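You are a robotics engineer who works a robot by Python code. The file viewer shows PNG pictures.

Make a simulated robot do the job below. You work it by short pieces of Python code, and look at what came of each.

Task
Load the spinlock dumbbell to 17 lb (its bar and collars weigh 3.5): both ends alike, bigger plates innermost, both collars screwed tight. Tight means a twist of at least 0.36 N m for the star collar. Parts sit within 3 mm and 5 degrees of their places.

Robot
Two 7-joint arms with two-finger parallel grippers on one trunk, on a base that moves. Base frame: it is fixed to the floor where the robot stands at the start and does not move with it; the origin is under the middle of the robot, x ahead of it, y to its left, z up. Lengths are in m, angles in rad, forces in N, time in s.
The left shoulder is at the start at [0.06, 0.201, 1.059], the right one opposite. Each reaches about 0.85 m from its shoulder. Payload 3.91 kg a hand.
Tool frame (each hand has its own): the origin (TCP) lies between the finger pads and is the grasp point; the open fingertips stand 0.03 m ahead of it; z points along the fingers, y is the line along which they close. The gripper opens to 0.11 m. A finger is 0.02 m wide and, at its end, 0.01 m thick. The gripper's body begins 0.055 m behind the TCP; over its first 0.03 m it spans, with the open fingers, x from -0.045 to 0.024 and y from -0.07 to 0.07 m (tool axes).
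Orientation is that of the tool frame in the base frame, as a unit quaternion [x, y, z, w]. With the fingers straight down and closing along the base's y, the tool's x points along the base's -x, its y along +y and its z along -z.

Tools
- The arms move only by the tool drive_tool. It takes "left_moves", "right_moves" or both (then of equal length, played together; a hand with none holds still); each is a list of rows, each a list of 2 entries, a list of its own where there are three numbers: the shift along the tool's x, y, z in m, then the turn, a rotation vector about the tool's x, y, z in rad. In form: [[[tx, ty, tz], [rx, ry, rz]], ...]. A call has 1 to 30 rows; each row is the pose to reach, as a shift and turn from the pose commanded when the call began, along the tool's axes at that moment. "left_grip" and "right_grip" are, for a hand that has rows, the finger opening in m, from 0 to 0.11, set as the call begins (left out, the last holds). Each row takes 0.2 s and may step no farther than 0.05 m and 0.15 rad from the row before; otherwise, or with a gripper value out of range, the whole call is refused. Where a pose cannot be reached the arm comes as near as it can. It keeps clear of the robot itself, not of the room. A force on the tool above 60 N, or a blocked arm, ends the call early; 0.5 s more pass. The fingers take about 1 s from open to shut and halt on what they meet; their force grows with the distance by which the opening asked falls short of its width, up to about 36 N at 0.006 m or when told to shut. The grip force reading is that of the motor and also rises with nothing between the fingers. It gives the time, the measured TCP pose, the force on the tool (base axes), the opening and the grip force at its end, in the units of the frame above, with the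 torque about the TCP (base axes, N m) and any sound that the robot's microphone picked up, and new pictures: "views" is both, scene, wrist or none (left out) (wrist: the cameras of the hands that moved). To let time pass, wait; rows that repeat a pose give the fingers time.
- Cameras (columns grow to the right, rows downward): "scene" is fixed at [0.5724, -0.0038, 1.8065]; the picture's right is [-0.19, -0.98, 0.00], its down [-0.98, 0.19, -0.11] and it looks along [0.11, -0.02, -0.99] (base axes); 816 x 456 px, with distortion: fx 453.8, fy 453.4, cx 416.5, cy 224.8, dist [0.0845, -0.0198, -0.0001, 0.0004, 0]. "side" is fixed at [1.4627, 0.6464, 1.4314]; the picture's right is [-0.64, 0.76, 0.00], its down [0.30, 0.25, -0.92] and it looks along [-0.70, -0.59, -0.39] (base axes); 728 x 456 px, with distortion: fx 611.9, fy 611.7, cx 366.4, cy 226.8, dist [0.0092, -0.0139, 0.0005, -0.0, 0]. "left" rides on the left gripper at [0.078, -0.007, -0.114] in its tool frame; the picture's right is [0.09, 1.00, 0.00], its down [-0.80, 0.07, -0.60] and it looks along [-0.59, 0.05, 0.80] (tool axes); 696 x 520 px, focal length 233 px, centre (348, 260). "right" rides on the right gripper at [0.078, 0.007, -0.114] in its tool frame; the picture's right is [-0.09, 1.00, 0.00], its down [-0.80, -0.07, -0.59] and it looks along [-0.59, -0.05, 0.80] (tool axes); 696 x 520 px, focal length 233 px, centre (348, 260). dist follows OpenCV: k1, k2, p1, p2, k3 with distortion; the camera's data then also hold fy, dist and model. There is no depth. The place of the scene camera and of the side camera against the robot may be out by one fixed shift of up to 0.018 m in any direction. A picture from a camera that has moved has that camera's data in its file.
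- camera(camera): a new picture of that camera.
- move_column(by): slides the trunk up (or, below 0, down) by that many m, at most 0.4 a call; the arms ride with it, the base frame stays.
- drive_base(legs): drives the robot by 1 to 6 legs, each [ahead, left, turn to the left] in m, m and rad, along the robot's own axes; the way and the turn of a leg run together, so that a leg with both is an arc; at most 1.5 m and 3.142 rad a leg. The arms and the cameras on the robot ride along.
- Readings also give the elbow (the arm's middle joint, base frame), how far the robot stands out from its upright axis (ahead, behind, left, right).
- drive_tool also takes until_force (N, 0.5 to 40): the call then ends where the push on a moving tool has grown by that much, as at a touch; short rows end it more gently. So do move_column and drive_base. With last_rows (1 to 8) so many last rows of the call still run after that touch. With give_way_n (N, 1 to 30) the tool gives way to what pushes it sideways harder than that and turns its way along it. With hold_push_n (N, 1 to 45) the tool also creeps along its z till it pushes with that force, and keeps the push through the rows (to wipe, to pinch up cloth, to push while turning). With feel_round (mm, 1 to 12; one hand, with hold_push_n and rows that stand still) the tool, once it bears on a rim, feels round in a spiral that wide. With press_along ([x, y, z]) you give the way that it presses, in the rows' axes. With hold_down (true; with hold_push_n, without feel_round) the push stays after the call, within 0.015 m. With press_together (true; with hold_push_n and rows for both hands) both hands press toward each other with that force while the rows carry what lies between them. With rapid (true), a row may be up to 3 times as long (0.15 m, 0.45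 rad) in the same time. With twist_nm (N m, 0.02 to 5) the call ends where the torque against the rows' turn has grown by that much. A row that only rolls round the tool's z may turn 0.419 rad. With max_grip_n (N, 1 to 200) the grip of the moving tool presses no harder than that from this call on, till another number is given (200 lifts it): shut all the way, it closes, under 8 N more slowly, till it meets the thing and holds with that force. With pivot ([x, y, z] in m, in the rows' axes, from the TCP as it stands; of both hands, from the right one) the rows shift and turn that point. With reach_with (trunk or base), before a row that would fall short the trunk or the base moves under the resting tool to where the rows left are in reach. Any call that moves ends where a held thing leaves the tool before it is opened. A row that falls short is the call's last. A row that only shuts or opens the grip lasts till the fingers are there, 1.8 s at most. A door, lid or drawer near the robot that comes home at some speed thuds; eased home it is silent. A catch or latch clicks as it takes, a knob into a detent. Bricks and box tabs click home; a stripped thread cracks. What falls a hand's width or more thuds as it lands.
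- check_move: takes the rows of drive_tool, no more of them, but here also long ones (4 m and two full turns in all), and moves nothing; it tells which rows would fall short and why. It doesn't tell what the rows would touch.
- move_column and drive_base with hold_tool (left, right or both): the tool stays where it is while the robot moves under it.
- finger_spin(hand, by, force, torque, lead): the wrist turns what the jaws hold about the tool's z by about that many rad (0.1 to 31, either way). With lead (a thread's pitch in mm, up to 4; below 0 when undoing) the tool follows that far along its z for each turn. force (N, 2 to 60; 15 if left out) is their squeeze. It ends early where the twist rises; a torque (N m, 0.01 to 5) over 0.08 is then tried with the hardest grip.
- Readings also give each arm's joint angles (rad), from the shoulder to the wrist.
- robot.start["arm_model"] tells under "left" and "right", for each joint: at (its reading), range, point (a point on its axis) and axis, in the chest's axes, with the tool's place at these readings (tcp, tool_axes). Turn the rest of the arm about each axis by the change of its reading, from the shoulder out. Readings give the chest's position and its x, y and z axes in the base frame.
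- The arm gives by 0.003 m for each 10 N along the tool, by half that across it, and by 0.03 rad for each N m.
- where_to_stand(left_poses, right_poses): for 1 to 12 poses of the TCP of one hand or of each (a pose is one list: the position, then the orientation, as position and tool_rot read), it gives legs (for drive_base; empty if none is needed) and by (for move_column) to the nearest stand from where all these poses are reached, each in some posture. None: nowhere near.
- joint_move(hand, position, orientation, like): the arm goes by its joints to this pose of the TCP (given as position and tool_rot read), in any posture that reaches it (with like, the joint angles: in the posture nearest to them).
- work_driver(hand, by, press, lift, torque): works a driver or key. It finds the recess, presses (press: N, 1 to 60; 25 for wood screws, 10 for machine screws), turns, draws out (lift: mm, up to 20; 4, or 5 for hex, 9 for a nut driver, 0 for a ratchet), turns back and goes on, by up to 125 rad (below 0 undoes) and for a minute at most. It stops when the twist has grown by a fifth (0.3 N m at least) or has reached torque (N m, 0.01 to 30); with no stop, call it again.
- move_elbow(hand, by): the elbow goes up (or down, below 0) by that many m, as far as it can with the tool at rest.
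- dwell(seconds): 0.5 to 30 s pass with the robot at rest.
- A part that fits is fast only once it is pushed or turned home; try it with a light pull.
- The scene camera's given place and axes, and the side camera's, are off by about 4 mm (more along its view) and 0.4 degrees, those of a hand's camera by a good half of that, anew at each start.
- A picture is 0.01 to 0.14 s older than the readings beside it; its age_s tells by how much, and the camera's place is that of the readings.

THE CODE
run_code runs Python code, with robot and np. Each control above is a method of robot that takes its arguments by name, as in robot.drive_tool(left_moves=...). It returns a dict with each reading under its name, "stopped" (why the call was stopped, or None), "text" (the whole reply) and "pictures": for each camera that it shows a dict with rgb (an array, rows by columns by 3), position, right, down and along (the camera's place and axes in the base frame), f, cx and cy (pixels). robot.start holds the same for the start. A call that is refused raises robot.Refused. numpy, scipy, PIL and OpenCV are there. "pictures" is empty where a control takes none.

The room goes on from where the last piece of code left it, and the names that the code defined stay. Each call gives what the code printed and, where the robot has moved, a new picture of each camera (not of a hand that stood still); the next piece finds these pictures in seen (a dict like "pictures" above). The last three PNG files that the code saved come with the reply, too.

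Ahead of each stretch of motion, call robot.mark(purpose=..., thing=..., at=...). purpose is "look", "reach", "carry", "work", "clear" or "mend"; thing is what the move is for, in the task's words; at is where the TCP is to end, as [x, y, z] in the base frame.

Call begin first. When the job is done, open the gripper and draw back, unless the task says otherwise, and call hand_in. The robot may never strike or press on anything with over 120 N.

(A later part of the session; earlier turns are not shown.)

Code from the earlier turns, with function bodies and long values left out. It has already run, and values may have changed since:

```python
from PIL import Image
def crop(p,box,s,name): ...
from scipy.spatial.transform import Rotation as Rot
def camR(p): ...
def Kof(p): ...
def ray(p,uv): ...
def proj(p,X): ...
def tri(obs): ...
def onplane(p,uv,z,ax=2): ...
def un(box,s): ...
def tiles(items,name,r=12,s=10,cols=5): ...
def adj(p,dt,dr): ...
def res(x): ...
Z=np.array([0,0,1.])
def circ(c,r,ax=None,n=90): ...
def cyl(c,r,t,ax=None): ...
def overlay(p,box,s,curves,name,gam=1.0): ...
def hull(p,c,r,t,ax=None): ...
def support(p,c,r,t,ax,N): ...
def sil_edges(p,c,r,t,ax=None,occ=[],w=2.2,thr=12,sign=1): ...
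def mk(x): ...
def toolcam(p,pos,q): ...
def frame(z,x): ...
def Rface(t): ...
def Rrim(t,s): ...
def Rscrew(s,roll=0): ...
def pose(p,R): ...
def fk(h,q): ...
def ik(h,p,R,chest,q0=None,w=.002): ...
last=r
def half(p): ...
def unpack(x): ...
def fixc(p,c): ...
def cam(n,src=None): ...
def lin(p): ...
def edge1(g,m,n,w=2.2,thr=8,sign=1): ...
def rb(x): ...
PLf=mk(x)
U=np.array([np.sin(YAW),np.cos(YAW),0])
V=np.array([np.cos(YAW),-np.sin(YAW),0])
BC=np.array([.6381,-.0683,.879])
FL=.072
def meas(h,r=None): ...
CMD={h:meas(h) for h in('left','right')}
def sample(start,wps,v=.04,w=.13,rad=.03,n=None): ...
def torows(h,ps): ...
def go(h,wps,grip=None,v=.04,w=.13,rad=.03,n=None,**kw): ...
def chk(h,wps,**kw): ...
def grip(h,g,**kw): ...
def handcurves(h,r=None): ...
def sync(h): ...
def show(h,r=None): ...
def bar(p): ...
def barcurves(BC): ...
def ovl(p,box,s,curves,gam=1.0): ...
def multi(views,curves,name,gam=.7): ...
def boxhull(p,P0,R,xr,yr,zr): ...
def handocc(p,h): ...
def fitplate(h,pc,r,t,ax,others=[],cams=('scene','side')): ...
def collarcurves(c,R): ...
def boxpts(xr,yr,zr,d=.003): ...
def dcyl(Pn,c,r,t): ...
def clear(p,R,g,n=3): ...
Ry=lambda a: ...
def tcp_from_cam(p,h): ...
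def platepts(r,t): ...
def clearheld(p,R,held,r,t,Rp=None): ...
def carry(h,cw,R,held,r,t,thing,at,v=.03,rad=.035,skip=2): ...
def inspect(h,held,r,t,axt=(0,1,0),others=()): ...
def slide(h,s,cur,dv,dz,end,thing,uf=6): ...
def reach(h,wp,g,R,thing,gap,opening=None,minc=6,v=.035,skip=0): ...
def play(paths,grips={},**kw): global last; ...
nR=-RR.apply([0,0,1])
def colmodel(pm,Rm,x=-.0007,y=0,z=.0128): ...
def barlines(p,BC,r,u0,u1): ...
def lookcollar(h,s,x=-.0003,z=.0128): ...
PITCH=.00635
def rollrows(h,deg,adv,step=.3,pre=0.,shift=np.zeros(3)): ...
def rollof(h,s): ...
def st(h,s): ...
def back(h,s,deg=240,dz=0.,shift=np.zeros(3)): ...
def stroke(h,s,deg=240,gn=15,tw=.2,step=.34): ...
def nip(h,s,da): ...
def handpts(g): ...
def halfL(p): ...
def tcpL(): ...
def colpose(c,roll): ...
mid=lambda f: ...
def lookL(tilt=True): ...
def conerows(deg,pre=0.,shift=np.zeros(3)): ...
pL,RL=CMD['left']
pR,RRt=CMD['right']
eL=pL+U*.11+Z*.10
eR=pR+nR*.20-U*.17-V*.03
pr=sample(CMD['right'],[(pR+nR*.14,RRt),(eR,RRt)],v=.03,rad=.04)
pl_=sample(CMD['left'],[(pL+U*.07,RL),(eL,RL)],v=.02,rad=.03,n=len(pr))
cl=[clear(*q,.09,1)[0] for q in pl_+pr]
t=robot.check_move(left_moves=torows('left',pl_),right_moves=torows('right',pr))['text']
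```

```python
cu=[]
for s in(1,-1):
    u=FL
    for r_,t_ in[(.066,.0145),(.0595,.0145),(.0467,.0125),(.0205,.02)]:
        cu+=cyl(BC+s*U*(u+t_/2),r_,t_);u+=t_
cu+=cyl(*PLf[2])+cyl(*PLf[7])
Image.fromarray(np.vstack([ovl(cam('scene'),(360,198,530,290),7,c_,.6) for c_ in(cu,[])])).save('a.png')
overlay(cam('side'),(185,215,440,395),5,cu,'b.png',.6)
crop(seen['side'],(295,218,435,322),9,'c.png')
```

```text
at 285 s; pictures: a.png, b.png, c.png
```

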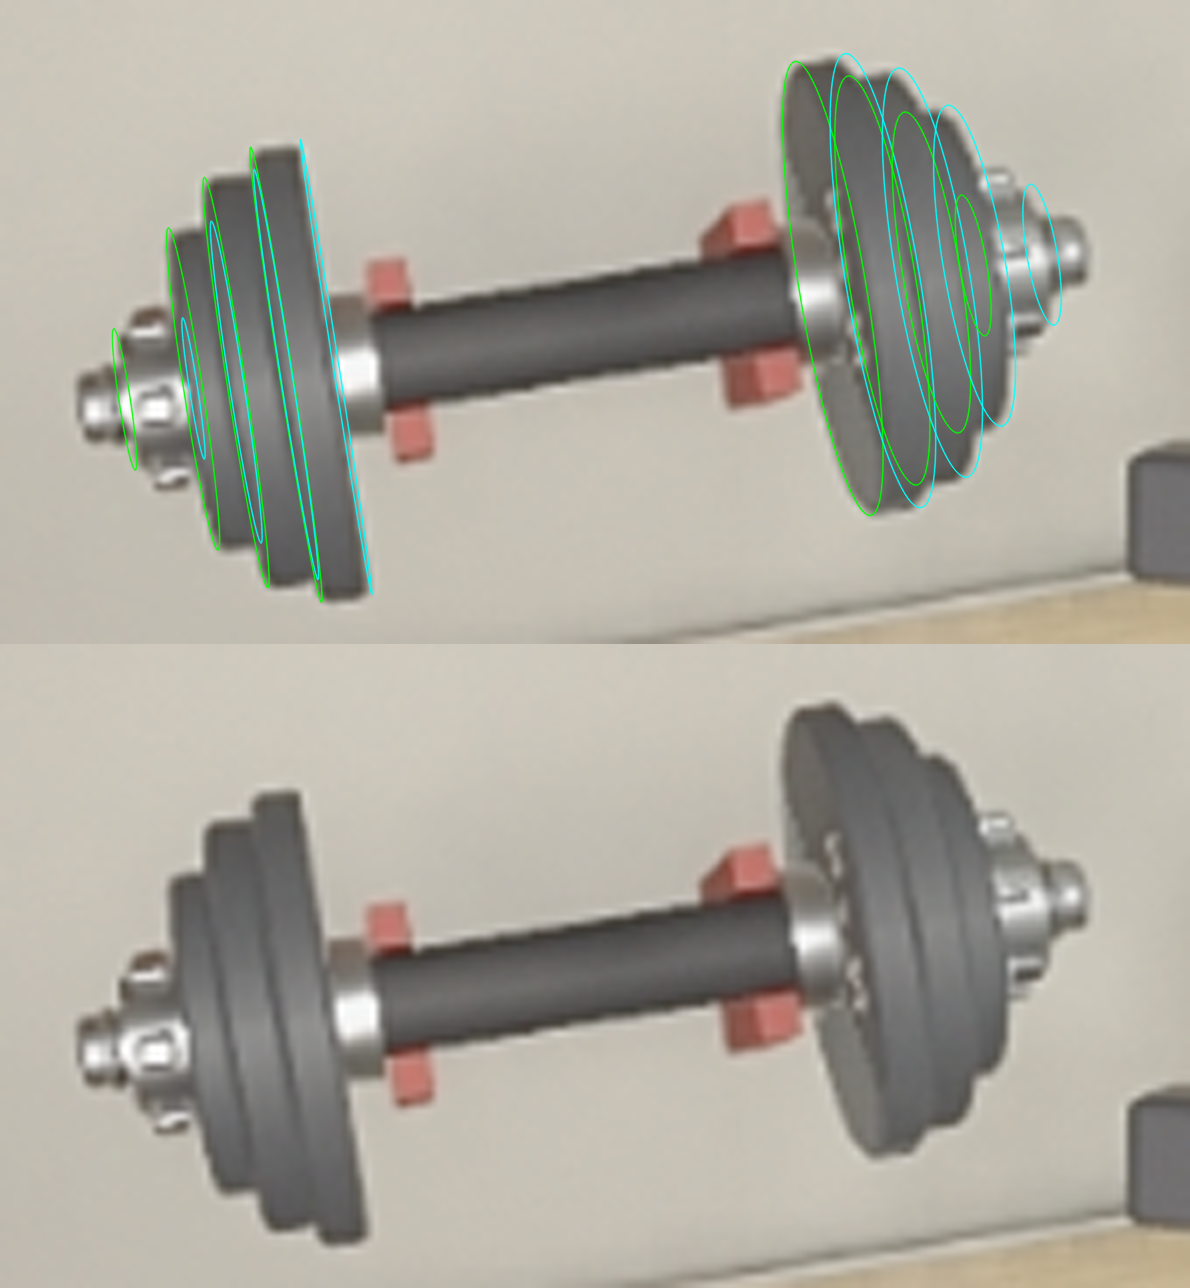

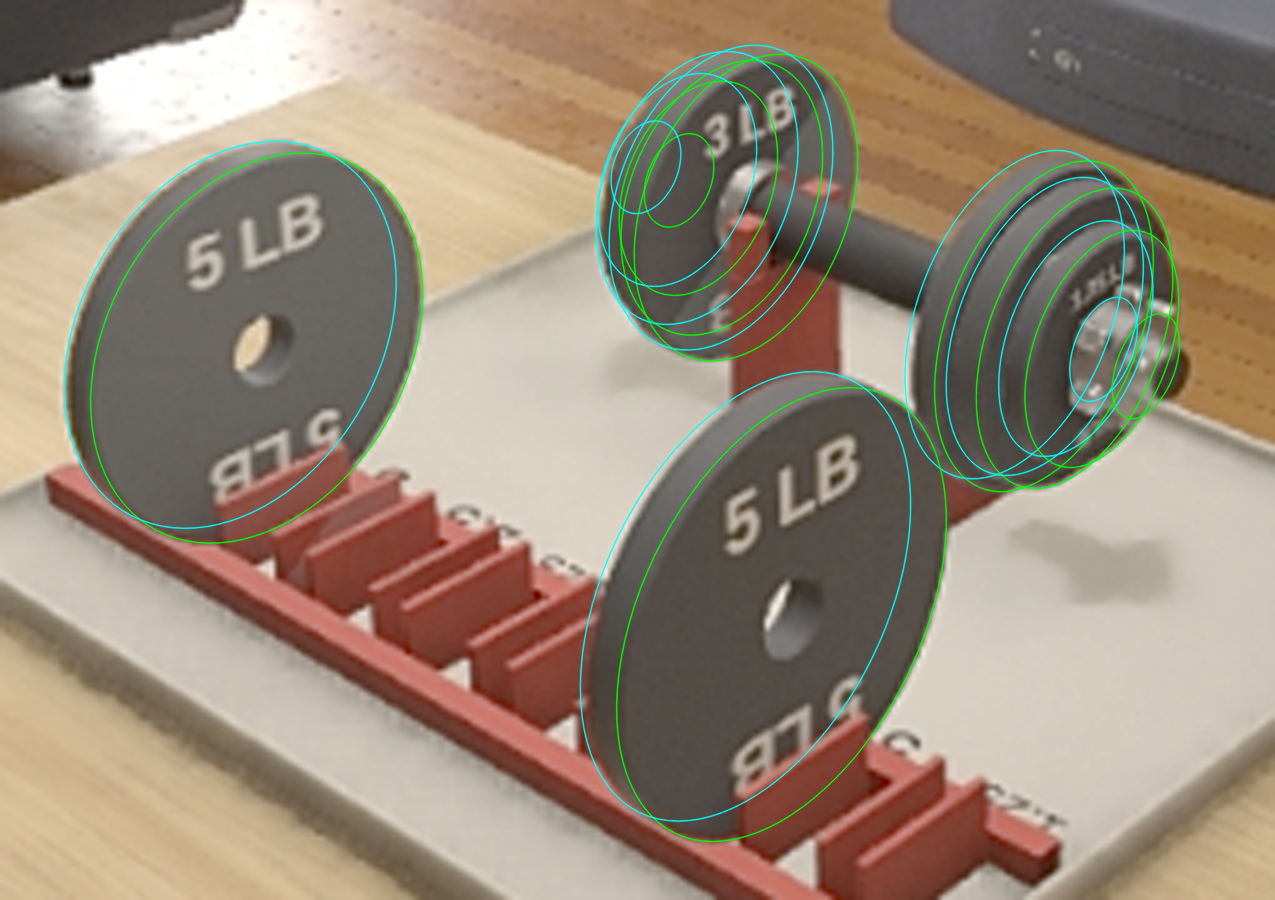

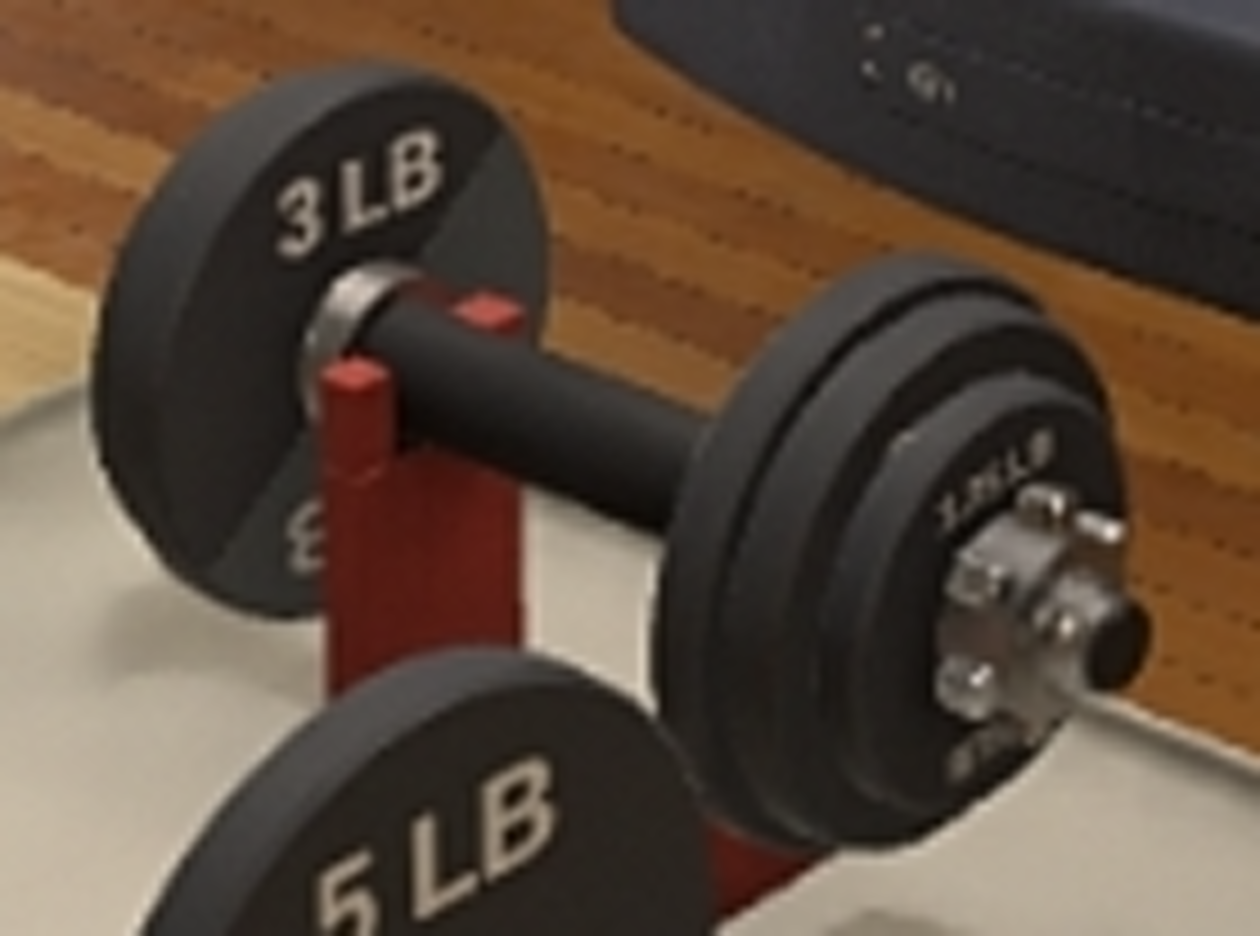

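Request:
hand_in()

```text
Handed in.
```

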